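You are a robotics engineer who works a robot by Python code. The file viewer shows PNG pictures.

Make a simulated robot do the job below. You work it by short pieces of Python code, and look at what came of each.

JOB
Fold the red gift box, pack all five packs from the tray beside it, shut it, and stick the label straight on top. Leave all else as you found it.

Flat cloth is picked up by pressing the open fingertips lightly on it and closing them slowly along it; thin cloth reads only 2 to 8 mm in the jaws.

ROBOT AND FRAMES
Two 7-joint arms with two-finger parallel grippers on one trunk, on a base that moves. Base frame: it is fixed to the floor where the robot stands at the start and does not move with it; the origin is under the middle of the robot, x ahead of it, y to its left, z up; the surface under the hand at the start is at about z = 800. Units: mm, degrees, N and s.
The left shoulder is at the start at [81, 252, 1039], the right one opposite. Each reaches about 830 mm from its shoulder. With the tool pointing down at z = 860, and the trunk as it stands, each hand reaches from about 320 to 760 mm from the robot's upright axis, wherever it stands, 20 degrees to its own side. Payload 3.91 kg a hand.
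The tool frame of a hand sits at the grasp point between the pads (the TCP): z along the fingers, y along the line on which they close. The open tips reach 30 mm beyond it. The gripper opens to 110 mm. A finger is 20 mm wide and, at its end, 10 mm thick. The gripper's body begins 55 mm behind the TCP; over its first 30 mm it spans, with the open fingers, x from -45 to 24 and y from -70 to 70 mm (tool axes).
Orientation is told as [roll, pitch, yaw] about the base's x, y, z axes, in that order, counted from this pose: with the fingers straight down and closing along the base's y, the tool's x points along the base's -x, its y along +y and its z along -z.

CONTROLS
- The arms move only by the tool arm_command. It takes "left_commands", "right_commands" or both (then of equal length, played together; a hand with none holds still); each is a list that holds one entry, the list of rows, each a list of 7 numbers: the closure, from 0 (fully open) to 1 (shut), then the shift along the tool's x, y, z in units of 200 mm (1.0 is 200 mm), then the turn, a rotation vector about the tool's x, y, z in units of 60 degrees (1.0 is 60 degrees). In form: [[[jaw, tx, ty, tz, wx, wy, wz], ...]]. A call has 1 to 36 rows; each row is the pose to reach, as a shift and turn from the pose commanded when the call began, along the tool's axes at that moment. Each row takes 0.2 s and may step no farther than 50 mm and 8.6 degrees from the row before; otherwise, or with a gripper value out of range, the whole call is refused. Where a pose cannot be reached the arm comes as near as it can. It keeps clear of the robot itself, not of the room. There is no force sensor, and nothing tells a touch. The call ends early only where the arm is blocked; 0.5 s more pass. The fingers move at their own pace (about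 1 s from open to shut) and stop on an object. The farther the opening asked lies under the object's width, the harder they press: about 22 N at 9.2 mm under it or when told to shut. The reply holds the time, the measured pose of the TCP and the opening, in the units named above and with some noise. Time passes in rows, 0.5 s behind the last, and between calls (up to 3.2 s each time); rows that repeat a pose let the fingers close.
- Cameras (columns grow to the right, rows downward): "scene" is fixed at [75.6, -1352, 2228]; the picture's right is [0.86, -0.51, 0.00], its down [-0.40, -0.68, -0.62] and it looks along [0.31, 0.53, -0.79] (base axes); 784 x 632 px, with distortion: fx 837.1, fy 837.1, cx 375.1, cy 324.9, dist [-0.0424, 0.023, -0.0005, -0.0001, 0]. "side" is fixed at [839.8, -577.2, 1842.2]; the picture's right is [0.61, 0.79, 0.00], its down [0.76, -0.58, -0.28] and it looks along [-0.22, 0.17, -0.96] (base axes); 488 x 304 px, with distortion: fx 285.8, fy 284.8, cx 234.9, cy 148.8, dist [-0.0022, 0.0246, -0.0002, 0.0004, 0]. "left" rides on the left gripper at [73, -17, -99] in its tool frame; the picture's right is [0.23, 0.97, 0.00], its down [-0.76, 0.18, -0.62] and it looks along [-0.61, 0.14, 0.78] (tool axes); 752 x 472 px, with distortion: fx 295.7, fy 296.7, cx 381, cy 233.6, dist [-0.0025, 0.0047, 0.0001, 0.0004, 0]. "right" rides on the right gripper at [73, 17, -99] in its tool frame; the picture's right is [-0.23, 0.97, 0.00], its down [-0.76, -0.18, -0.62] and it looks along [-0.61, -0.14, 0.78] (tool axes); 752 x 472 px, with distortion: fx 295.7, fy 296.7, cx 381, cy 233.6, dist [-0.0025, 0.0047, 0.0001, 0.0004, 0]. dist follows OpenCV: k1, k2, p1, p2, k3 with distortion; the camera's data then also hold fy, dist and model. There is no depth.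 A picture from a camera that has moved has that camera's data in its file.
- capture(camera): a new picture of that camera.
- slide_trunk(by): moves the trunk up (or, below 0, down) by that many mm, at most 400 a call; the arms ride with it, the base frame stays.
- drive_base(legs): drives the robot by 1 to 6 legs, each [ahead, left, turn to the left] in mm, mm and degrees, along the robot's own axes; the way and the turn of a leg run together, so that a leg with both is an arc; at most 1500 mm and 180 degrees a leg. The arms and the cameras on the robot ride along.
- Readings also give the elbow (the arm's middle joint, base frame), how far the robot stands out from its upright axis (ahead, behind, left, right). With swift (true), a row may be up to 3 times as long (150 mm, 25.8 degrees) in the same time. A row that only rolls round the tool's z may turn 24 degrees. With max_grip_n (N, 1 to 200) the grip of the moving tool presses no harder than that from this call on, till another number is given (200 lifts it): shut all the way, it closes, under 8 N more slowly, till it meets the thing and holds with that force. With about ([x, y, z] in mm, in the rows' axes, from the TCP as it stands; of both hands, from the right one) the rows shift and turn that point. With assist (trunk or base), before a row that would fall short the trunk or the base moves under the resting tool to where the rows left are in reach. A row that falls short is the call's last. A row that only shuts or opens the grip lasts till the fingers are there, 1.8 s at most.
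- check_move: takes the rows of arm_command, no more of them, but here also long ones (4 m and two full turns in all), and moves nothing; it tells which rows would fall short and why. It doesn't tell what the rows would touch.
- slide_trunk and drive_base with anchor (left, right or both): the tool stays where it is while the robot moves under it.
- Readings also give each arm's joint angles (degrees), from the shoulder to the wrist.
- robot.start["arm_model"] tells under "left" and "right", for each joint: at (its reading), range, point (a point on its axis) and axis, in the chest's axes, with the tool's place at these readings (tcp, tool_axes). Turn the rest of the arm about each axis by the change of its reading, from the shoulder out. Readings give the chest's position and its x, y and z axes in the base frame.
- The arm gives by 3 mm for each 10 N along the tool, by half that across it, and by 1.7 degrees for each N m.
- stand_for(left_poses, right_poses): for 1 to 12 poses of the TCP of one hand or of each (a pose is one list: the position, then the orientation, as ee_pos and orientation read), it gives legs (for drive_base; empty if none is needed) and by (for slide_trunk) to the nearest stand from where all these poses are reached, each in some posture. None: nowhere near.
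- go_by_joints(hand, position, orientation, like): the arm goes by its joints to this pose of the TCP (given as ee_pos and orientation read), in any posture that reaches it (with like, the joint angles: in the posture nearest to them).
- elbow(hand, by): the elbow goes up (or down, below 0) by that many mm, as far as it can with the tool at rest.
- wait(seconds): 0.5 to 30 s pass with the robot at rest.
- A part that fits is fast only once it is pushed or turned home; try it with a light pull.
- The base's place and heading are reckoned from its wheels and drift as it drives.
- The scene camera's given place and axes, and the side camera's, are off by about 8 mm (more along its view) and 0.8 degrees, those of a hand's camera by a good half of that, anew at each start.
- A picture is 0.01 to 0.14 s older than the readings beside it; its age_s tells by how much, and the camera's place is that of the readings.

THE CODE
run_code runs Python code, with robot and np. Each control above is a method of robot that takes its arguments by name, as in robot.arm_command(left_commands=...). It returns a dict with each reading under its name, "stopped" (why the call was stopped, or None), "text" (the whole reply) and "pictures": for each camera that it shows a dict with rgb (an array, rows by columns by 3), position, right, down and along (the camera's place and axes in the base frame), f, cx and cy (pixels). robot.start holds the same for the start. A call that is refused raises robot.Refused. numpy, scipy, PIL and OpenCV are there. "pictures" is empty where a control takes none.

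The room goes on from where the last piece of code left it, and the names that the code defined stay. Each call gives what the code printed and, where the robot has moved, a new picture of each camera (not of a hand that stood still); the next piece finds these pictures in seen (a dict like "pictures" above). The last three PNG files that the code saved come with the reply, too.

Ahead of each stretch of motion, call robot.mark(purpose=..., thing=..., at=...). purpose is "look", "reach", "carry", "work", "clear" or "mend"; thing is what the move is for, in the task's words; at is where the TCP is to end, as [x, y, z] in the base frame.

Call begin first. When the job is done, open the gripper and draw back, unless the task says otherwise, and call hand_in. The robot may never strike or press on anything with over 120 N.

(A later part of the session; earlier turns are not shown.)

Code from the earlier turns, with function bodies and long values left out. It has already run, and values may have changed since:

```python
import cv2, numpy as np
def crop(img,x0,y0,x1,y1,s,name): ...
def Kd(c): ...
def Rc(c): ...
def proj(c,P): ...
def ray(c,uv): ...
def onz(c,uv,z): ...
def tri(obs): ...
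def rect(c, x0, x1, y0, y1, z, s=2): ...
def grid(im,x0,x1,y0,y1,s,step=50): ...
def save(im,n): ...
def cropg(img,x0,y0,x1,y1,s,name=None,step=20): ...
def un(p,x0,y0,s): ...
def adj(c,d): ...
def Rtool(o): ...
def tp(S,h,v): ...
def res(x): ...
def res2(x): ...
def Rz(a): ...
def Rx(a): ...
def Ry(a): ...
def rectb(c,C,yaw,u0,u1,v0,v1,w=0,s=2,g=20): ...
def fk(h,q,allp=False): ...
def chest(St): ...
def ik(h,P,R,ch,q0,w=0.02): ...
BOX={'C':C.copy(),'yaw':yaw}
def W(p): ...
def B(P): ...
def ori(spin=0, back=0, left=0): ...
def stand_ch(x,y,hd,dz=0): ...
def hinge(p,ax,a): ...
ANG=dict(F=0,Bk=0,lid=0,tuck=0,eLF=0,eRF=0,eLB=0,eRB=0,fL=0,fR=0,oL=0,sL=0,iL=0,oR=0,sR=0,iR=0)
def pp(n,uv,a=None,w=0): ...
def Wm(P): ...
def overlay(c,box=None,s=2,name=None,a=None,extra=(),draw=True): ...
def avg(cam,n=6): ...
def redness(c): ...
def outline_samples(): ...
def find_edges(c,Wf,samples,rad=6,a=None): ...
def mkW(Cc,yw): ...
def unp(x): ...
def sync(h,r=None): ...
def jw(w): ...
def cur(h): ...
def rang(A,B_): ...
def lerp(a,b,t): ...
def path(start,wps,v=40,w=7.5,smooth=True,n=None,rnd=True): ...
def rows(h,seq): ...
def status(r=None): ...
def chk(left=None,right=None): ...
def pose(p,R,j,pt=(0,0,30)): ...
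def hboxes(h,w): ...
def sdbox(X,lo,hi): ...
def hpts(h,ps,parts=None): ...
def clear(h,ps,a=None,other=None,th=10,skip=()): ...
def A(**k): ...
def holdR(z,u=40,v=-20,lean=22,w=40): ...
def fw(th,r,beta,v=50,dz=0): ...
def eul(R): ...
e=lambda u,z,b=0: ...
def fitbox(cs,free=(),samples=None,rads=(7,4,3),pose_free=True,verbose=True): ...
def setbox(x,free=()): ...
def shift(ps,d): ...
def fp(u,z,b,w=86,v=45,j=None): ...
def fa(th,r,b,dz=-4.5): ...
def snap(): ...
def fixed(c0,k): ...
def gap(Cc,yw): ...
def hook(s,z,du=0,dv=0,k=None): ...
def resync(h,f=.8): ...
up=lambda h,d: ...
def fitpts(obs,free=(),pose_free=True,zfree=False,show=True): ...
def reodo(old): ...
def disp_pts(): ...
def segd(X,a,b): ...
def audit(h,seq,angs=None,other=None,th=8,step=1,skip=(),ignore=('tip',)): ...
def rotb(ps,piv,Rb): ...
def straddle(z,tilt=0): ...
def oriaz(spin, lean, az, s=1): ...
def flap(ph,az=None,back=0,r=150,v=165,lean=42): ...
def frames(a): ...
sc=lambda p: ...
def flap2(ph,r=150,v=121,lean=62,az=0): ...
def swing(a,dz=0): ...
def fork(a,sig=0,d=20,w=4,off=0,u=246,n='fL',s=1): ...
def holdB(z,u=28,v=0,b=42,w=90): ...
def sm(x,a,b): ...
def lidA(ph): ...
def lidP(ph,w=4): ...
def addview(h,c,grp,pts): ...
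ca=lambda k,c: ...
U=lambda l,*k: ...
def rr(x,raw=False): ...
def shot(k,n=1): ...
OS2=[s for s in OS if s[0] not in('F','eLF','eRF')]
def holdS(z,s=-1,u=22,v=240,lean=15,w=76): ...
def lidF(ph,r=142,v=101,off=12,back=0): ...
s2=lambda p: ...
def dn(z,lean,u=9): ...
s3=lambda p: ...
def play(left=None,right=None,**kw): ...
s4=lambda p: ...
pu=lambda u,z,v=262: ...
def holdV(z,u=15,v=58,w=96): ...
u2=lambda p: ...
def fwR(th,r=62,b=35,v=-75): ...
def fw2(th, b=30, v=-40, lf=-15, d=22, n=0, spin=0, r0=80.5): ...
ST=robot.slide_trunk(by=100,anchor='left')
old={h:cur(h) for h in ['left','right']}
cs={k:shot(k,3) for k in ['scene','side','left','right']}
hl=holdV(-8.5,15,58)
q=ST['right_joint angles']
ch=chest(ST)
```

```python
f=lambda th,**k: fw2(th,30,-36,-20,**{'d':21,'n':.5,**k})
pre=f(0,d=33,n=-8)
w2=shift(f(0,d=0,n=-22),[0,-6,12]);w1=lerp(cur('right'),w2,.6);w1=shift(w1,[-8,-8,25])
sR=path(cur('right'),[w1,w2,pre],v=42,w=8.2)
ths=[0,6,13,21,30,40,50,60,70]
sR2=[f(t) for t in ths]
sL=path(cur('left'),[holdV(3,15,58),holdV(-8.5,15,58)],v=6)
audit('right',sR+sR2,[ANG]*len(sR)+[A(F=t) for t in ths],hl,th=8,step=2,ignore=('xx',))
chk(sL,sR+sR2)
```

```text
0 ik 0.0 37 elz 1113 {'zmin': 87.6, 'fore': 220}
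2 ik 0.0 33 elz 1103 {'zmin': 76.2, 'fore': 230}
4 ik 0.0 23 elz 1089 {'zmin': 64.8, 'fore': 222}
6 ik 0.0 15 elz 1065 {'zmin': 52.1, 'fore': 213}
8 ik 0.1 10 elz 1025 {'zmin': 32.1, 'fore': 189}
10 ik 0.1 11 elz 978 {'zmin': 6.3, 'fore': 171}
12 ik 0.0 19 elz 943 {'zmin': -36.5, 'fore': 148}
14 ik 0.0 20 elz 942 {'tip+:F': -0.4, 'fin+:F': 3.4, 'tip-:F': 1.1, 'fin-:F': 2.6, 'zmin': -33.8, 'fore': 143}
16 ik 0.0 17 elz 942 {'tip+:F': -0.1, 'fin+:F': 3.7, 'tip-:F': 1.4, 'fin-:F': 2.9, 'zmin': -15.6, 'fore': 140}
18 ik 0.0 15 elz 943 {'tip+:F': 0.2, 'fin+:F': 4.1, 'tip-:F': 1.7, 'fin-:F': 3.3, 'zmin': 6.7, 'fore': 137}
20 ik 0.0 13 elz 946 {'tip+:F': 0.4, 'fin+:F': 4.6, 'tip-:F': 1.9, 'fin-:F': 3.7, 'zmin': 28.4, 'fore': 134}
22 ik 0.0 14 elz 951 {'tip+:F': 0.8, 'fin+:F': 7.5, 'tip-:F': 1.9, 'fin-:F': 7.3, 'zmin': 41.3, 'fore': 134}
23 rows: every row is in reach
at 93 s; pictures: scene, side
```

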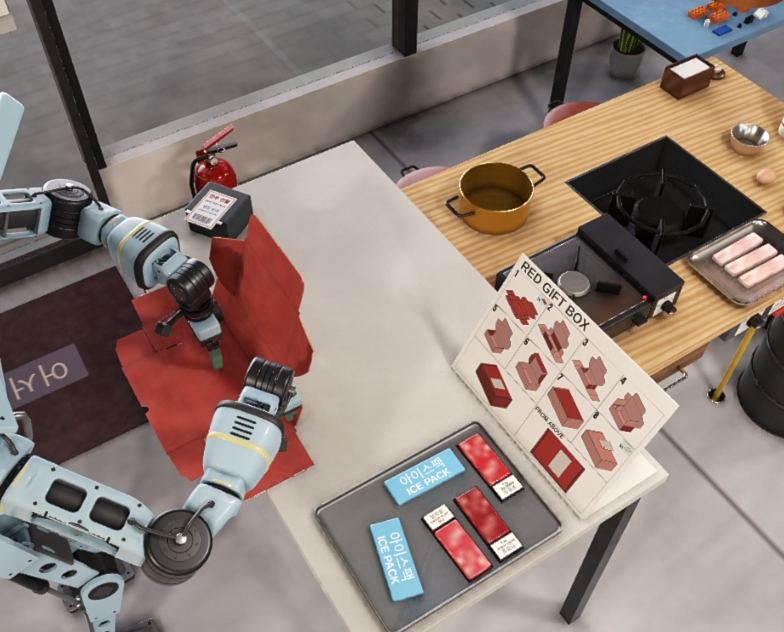

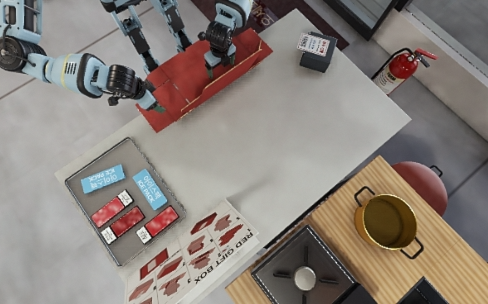

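```python
robot.mark(purpose='reach',thing='front wall of the box',at=[float(x) for x in np.round(pre[0])])
play(sL,sR)
c=shot('right',2);overlay(c,(100,0,700,400),2,'a.png')
```

```text
["left joints allow a turn about the tool's z of: [240.0, -140.0]", "right joints allow a turn about the tool's z of: [50.0, -330.0]"]
left box [16.6 59.6 28.4] err(box axes) [1.6 1.6 6.9] rot [-0.  -0.1 -0. ] w 95.8 q [ 74  17 -86  80  64 -81  65] elb [ 143   16 1084]
right box [-177.   -43.4  -14.4] err(box axes) [-0.9 -0.2  1.5] rot [ 0.1 -0.2 -0.1] w 0.1 q [ 14  28 -61 122  -6 -68  72] elb [-117 -684  931]
t 96.3 stopped None
at 96 s; pictures: scene, right, left, side, a.png
```

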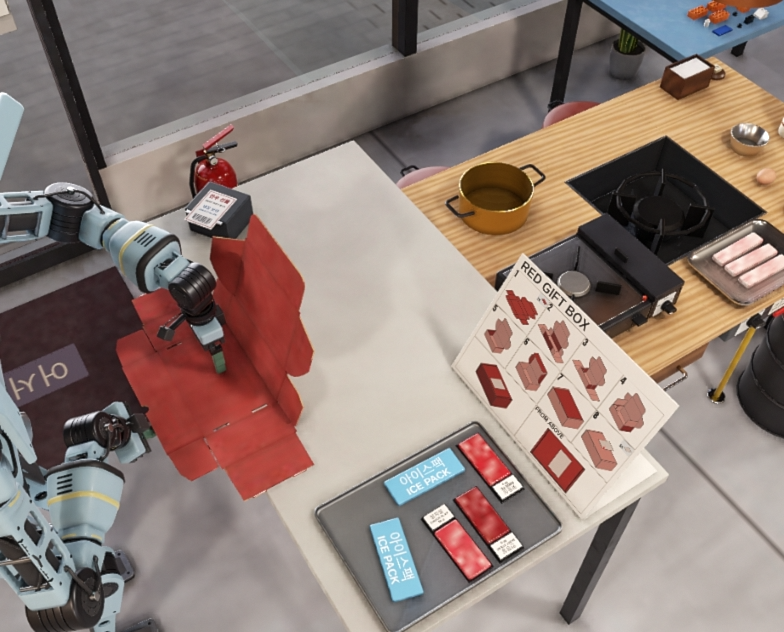

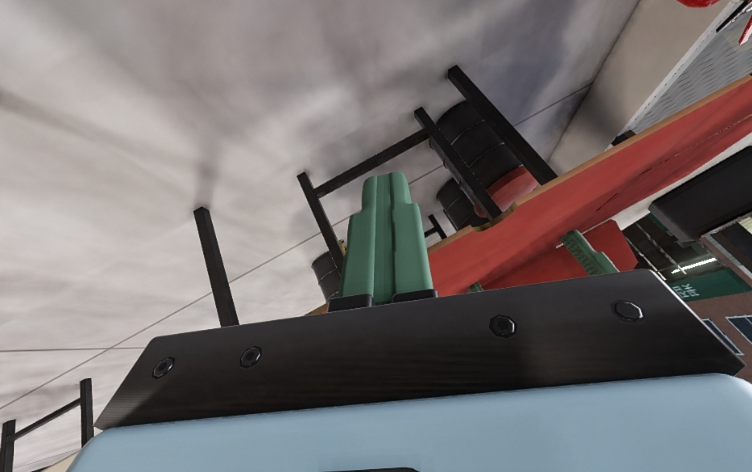

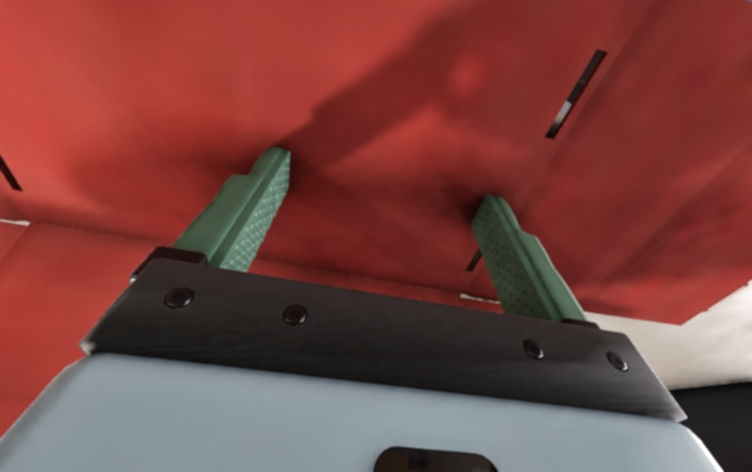

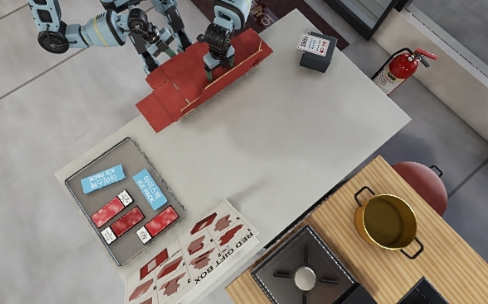

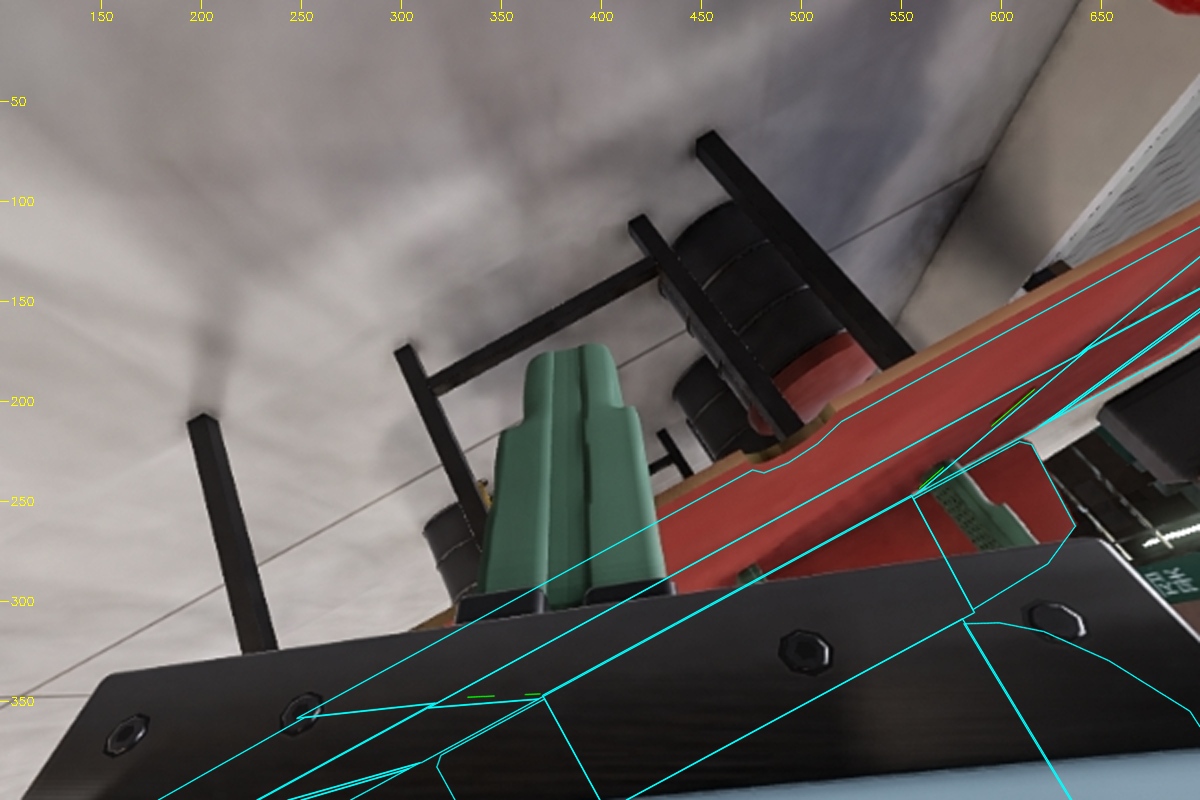

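```python
ths=[-1,4,11,19,29,40,52,64,78,92,106,118,127,133]
sR2=[f(t) for t in ths]
robot.mark(purpose='work',thing='front wall of the box',at=[float(x) for x in np.round(sR2[-1][0])])
play(None,sR2)
cs={k:shot(k,2) for k in ['scene','side','left','right']}
overlay(cs['scene'],(80,240,340,520),4,'a.png',A(F=133));overlay(cs['right'],None,2,'b.png',A(F=133));overlay(cs['left'],None,2,'c.png',A(F=133))
```

```text
["right joints allow a turn about the tool's z of: [80.0, -330.0]"]
left box [17.5 59.1 27.9] err(box axes) [2.5 1.1 6.4] rot [ 0.  -0.5  0.1] w 95.8 q [ 74  16 -86  80  63 -81  65] elb [ 145   15 1085]
right box [-66.1 -42.5  67.1] err(box axes) [-0.9  0.7  4.1] rot [ 0.4 -0.4  0.1] w 0.1 q [ 30  22 -52 120  12 -79  64] elb [ -29 -658  941]
t 99.5 stopped None
at 99 s; pictures: scene, right, side, a.png, b.png, c.png
```

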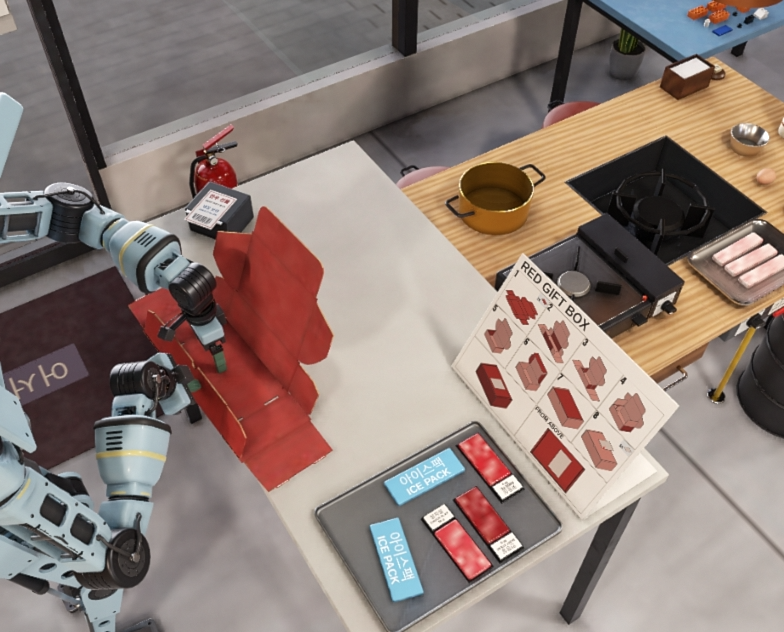

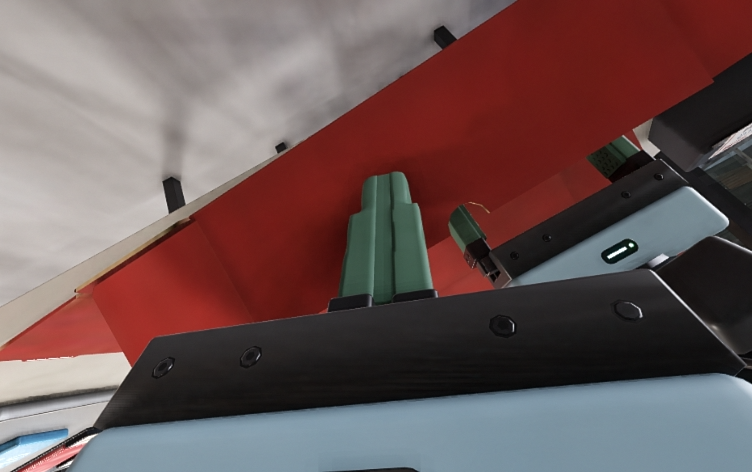

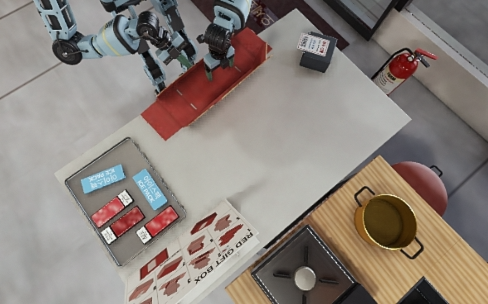

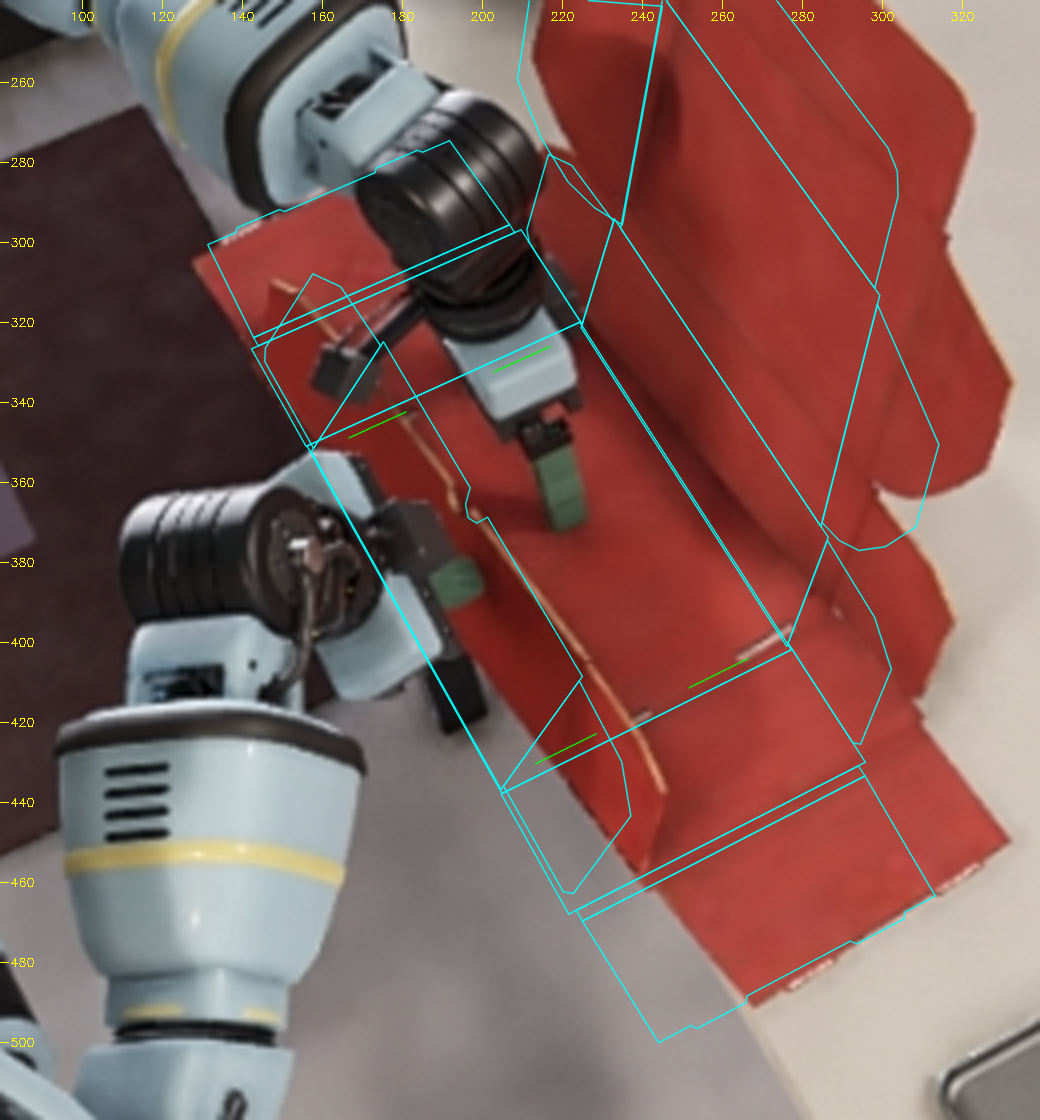

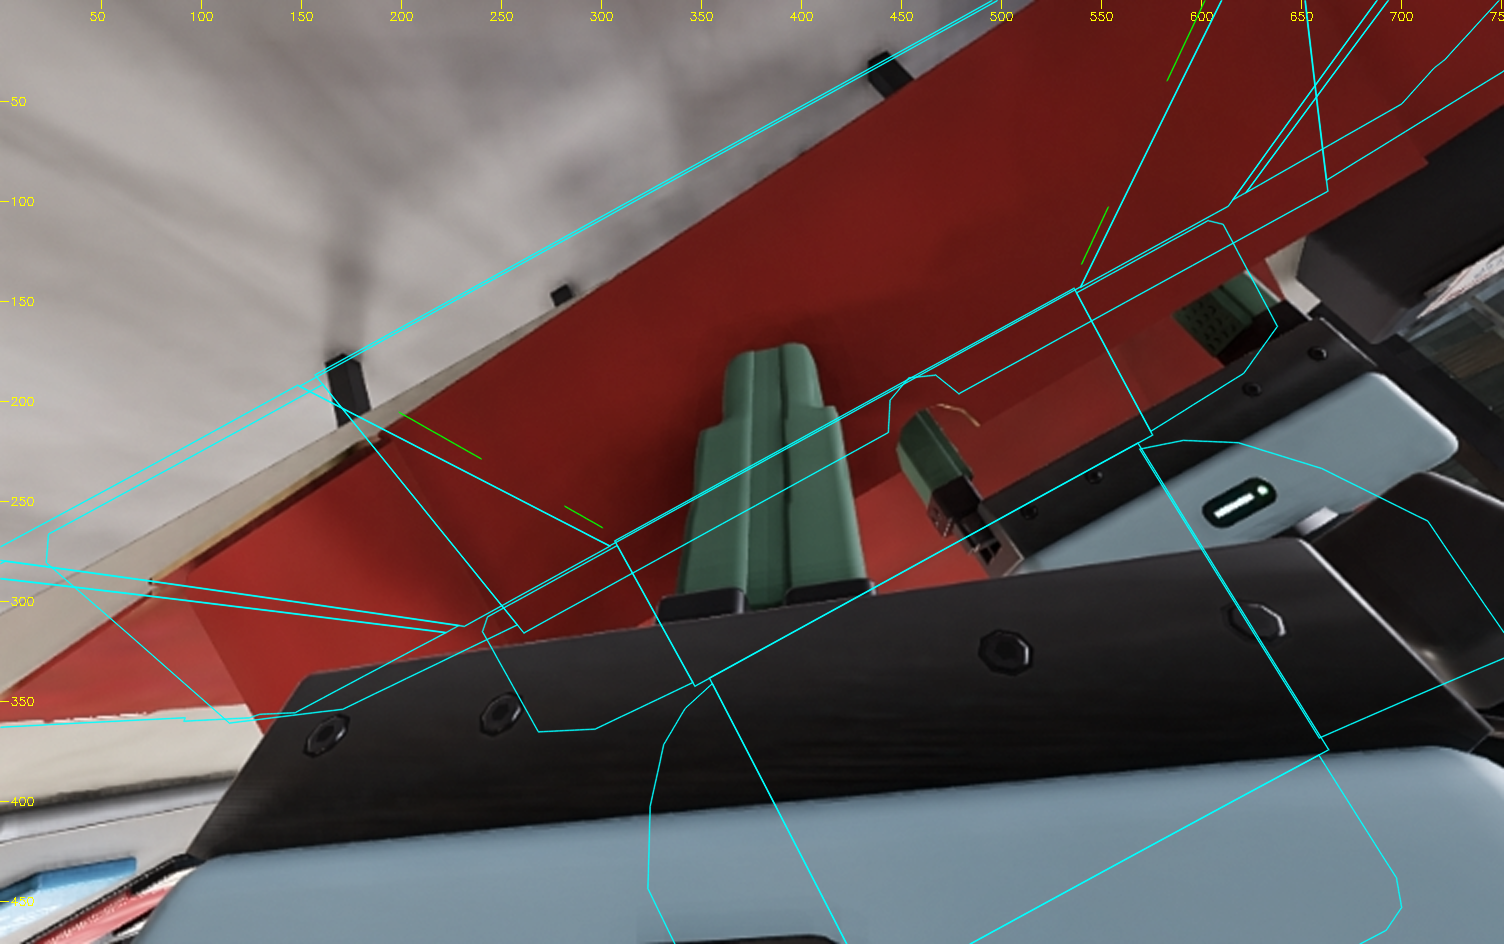

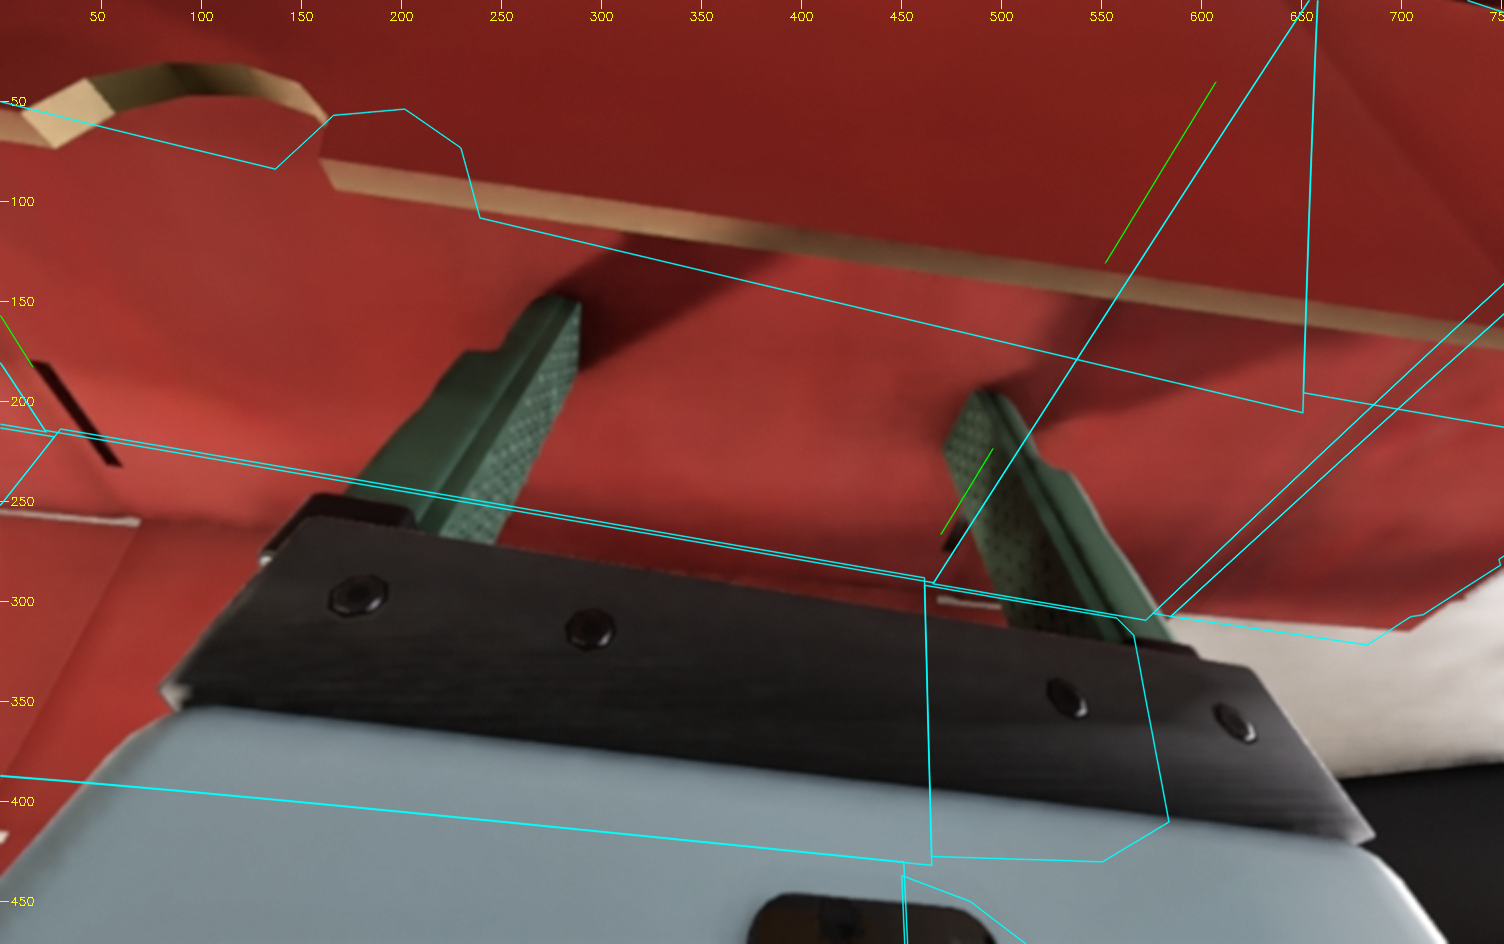

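```python
oldB={'C':BOX['C'].copy(),'yaw':BOX['yaw']}
ANG['F']=118
obs=[(cs['left'],'base',(26,-121.5),un((40,362),0,0,2)),(cs['left'],'base',(60,-121.5),un((116,464),0,0,2)),(cs['left'],'base',(60,121.5),un((948,549),0,0,2)),
(cs['left'],'iL',(75,294),un((1410,630),0,0,2)),
(cs['scene'],'iR',(75,-294),un((1010,842),80,240,4)),(cs['scene'],'iR',(-75,-294),un((753,1008),80,240,4)),(cs['scene'],'iL',(-75,294),un((193,262),80,240,4)),
(cs['left'],'F',(-162,11),un((333,190),0,0,2)),(cs['left'],'F',(-162,-11),un((53,148),0,0,2)),(cs['scene'],'eLF',(-144,201.5),un((273,282),80,240,4))]
x=fitpts(obs,free=('F',));setbox(x,('F',))
x=fitbox([cs['scene'],cs['side']],free=('F','Bk','lid'),samples=OS2)
print(BOX,ANG['F'])
overlay(cs['scene'],(100,190,360,520),4,'a.png');overlay(cs['right'],None,2,'b.png');overlay(cs['left'],None,2,'c.png');status()
```

```text
shift [19.1 -1.1  0. ] yaw 7.21 dz 0.0 {'F': 112.3} res [1.2 0.8 1.  1.  2.5 2.8 1.4 1.2 2.3 2.4]
[39, 29] 40.0 shift [1.3 0.3 0. ] yaw 6.4 {'F': np.float64(112.3), 'Bk': np.float64(63.8), 'lid': np.float64(4.0)}
{'C': array([ 303.54, -303.17,  803.96]), 'yaw': np.float64(7.213254079458971)} 112.34637163248013
left box [ 4.6 60.1 27.9] err(box axes) [2.6 0.8 6.4] rot [-0.1 -0.5  0.1] w 95.8 q [ 74  16 -86  80  63 -81  65] elb [ 145   15 1085]
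right box [-89.  -32.4  67.1] err(box axes) [-0.8  0.8  4.1] rot [ 0.3 -0.4  0.1] w 0.1 q [ 30  22 -52 120  12 -79  64] elb [ -29 -658  941]
t 99.5 stopped None
at 99 s; pictures: a.png, b.png, c.png
```

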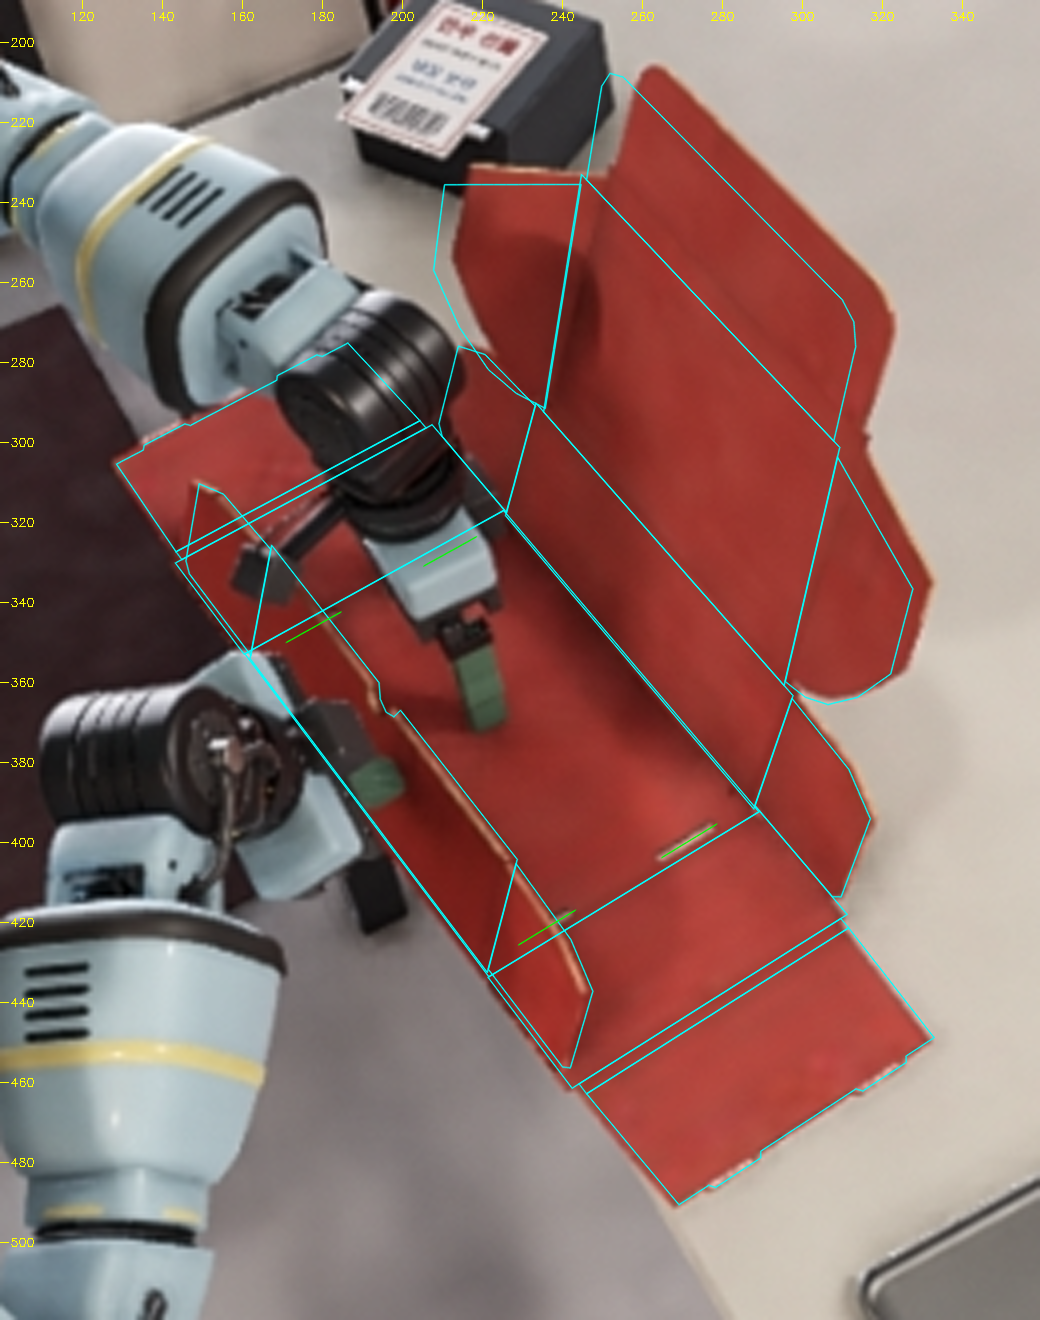

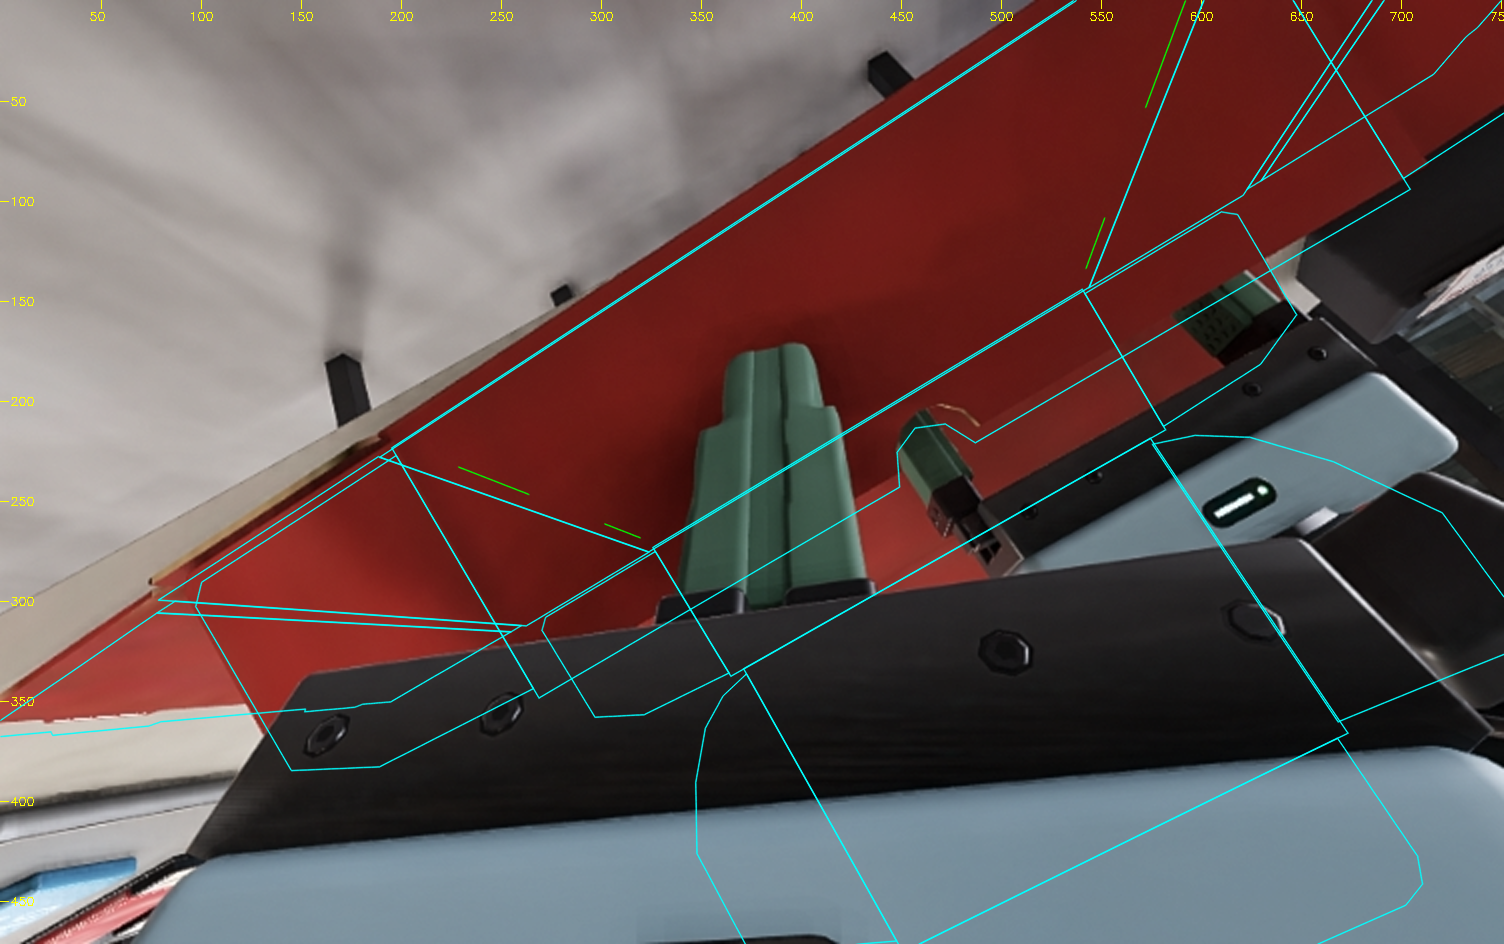

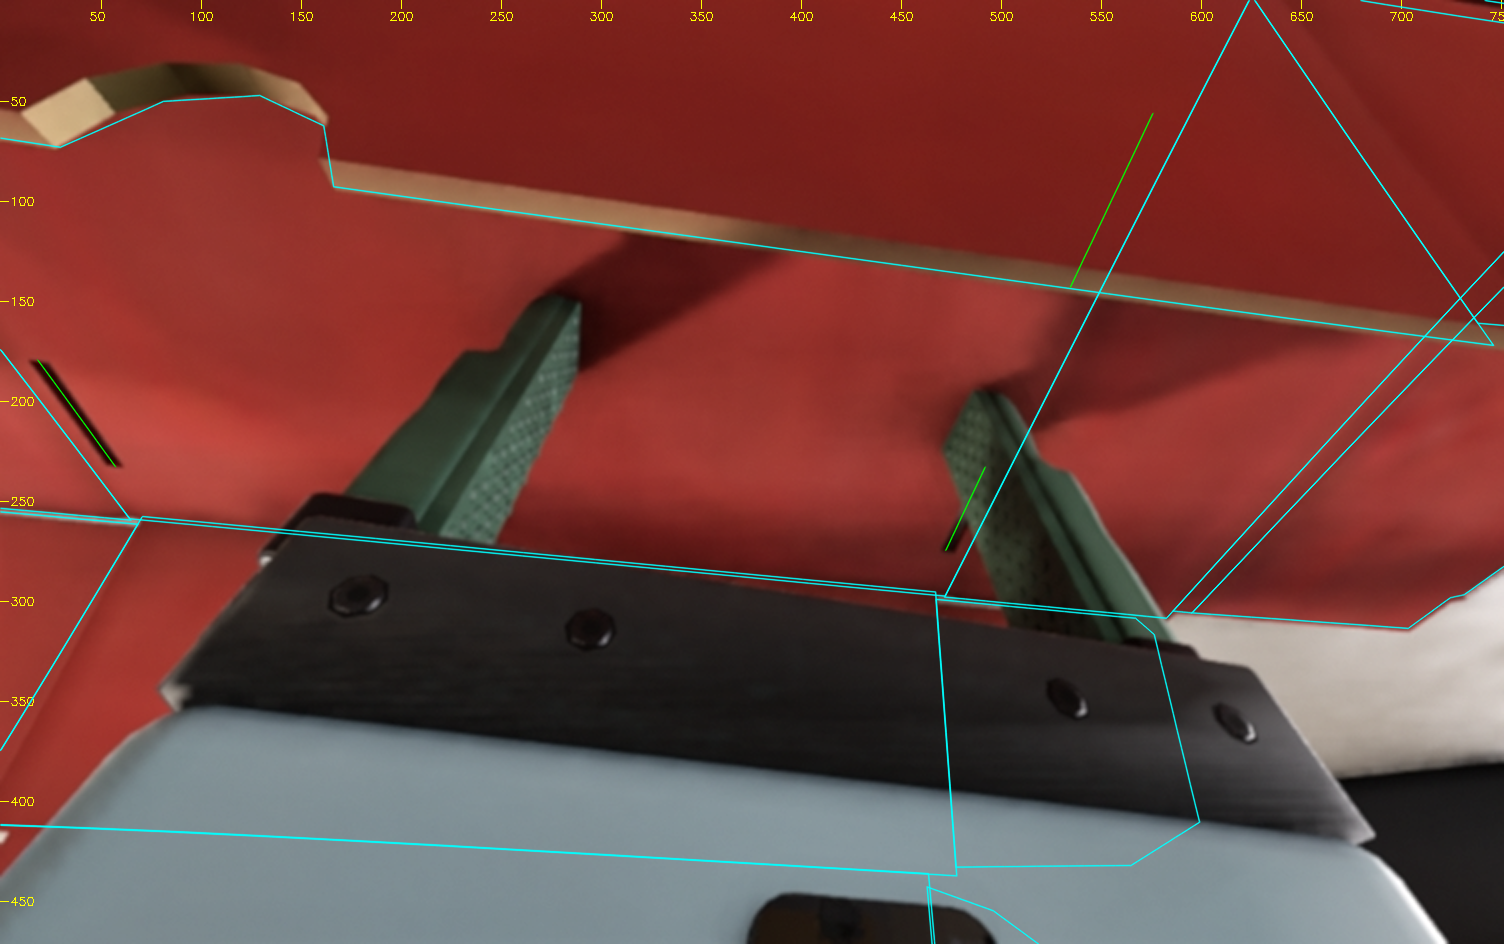

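```python
ANG['Bk']=64.5;ANG['lid']=4.5
Rr=cur('right')[1]
tipnow=B(np.array(ST['right_ee_pos'])+Rr@[-10,0,30]);print(tipnow, np.hypot(tipnow[0]+81.5,tipnow[2]+1.5),np.degrees(np.arctan2(tipnow[2]+1.5,-(tipnow[0]+81.5))))
def g(th,r,v):
    t=np.radians(th);return pose([-81.5-r*np.cos(t)-1.5*np.sin(t),v,-1.5+r*np.sin(t)-1.5*np.cos(t)-1.5],Rr,1,(-10,0,30))
seq=[g(112,54,-30),g(112,64,-34),g(117,68,-38),g(124,68,-40),g(130,68,-42),g(134,68,-42)]
hl2=shift(cur('left'),[0,0,-5])
audit('right',seq,[A(F=t) for t in [112,112,117,124,130,134]],hl2,th=5,ignore=('xx',))
print(clear('left',hl2,A(F=135),None,15))
```

```text
[-64.74 -27.71  47.42] 51.715247283449564 108.91107597350998
0 ik 0.0 25 elz 943 {'tip+:F': 1.3, 'tip-:F': 0.6, 'body:HAND': 18.8, 'zmin': 34.8, 'fore': 164}
1 ik 0.0 24 elz 947 {'tip+:F': 1.1, 'tip-:F': 0.8, 'body:HAND': 23.1, 'zmin': 44.1, 'fore': 165}
2 ik 0.0 25 elz 951 {'tip+:F': 1.6, 'tip-:F': 0.4, 'body:HAND': 23.9, 'zmin': 45.5, 'fore': 167}
3 ik 0.0 26 elz 953 {'tip+:F': 0.7, 'tip-:F': 0.7, 'body:HAND': 22.9, 'zmin': 41.4, 'fore': 170}
4 ik 0.0 28 elz 955 {'tip+:F': 1.0, 'tip-:F': -0.1, 'body:HAND': 23.4, 'zmin': 37.2, 'fore': 173}
5 ik 0.0 29 elz 956 {'tip+:F': 0.8, 'tip-:F': -0.5, 'body:HAND': 22.0, 'zmin': 34.1, 'fore': 173}
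{'tip+:base': -4.7, 'fin+:base': 14.5, 'tip-:base': -4.8, 'fin-:base': 14.5, 'fin-:F': 11.5, 'car-:F': 10.2, 'tip+:oL': 10.6, 'zmin': -13.5}
at 99 s; pictures: none, as the robot has not moved
```

```python
robot.mark(purpose='work',thing='front wall of the box',at=[float(x) for x in np.round(seq[-1][0])])
play([lerp(cur('left'),hl2,.6),hl2],seq)
cs={k:shot(k,2) for k in ['scene','side','left','right']}
overlay(cs['scene'],(100,190,360,520),4,'a.png',A(F=134));overlay(cs['left'],None,2,'c.png',A(F=134))
```

```text
["left joints allow a turn about the tool's z of: [240.0, -140.0]", "right joints allow a turn about the tool's z of: [90.0, -330.0]"]
left box [ 5.1 59.5 27.8] err(box axes) [ 3.1  0.3 11.3] rot [-0.1 -0.5  0.5] w 95.3 q [ 74  16 -86  79  63 -81  65] elb [ 144   16 1083]
right box [-59.6 -45.9  71. ] err(box axes) [0.  0.8 4.4] rot [ 0.3 -0.4 -0. ] w 0.1 q [ 33  22 -49 116  16 -77  61] elb [ -14 -659  949]
t 101.1 stopped None
at 101 s; pictures: scene, right, side, a.png, c.png
```

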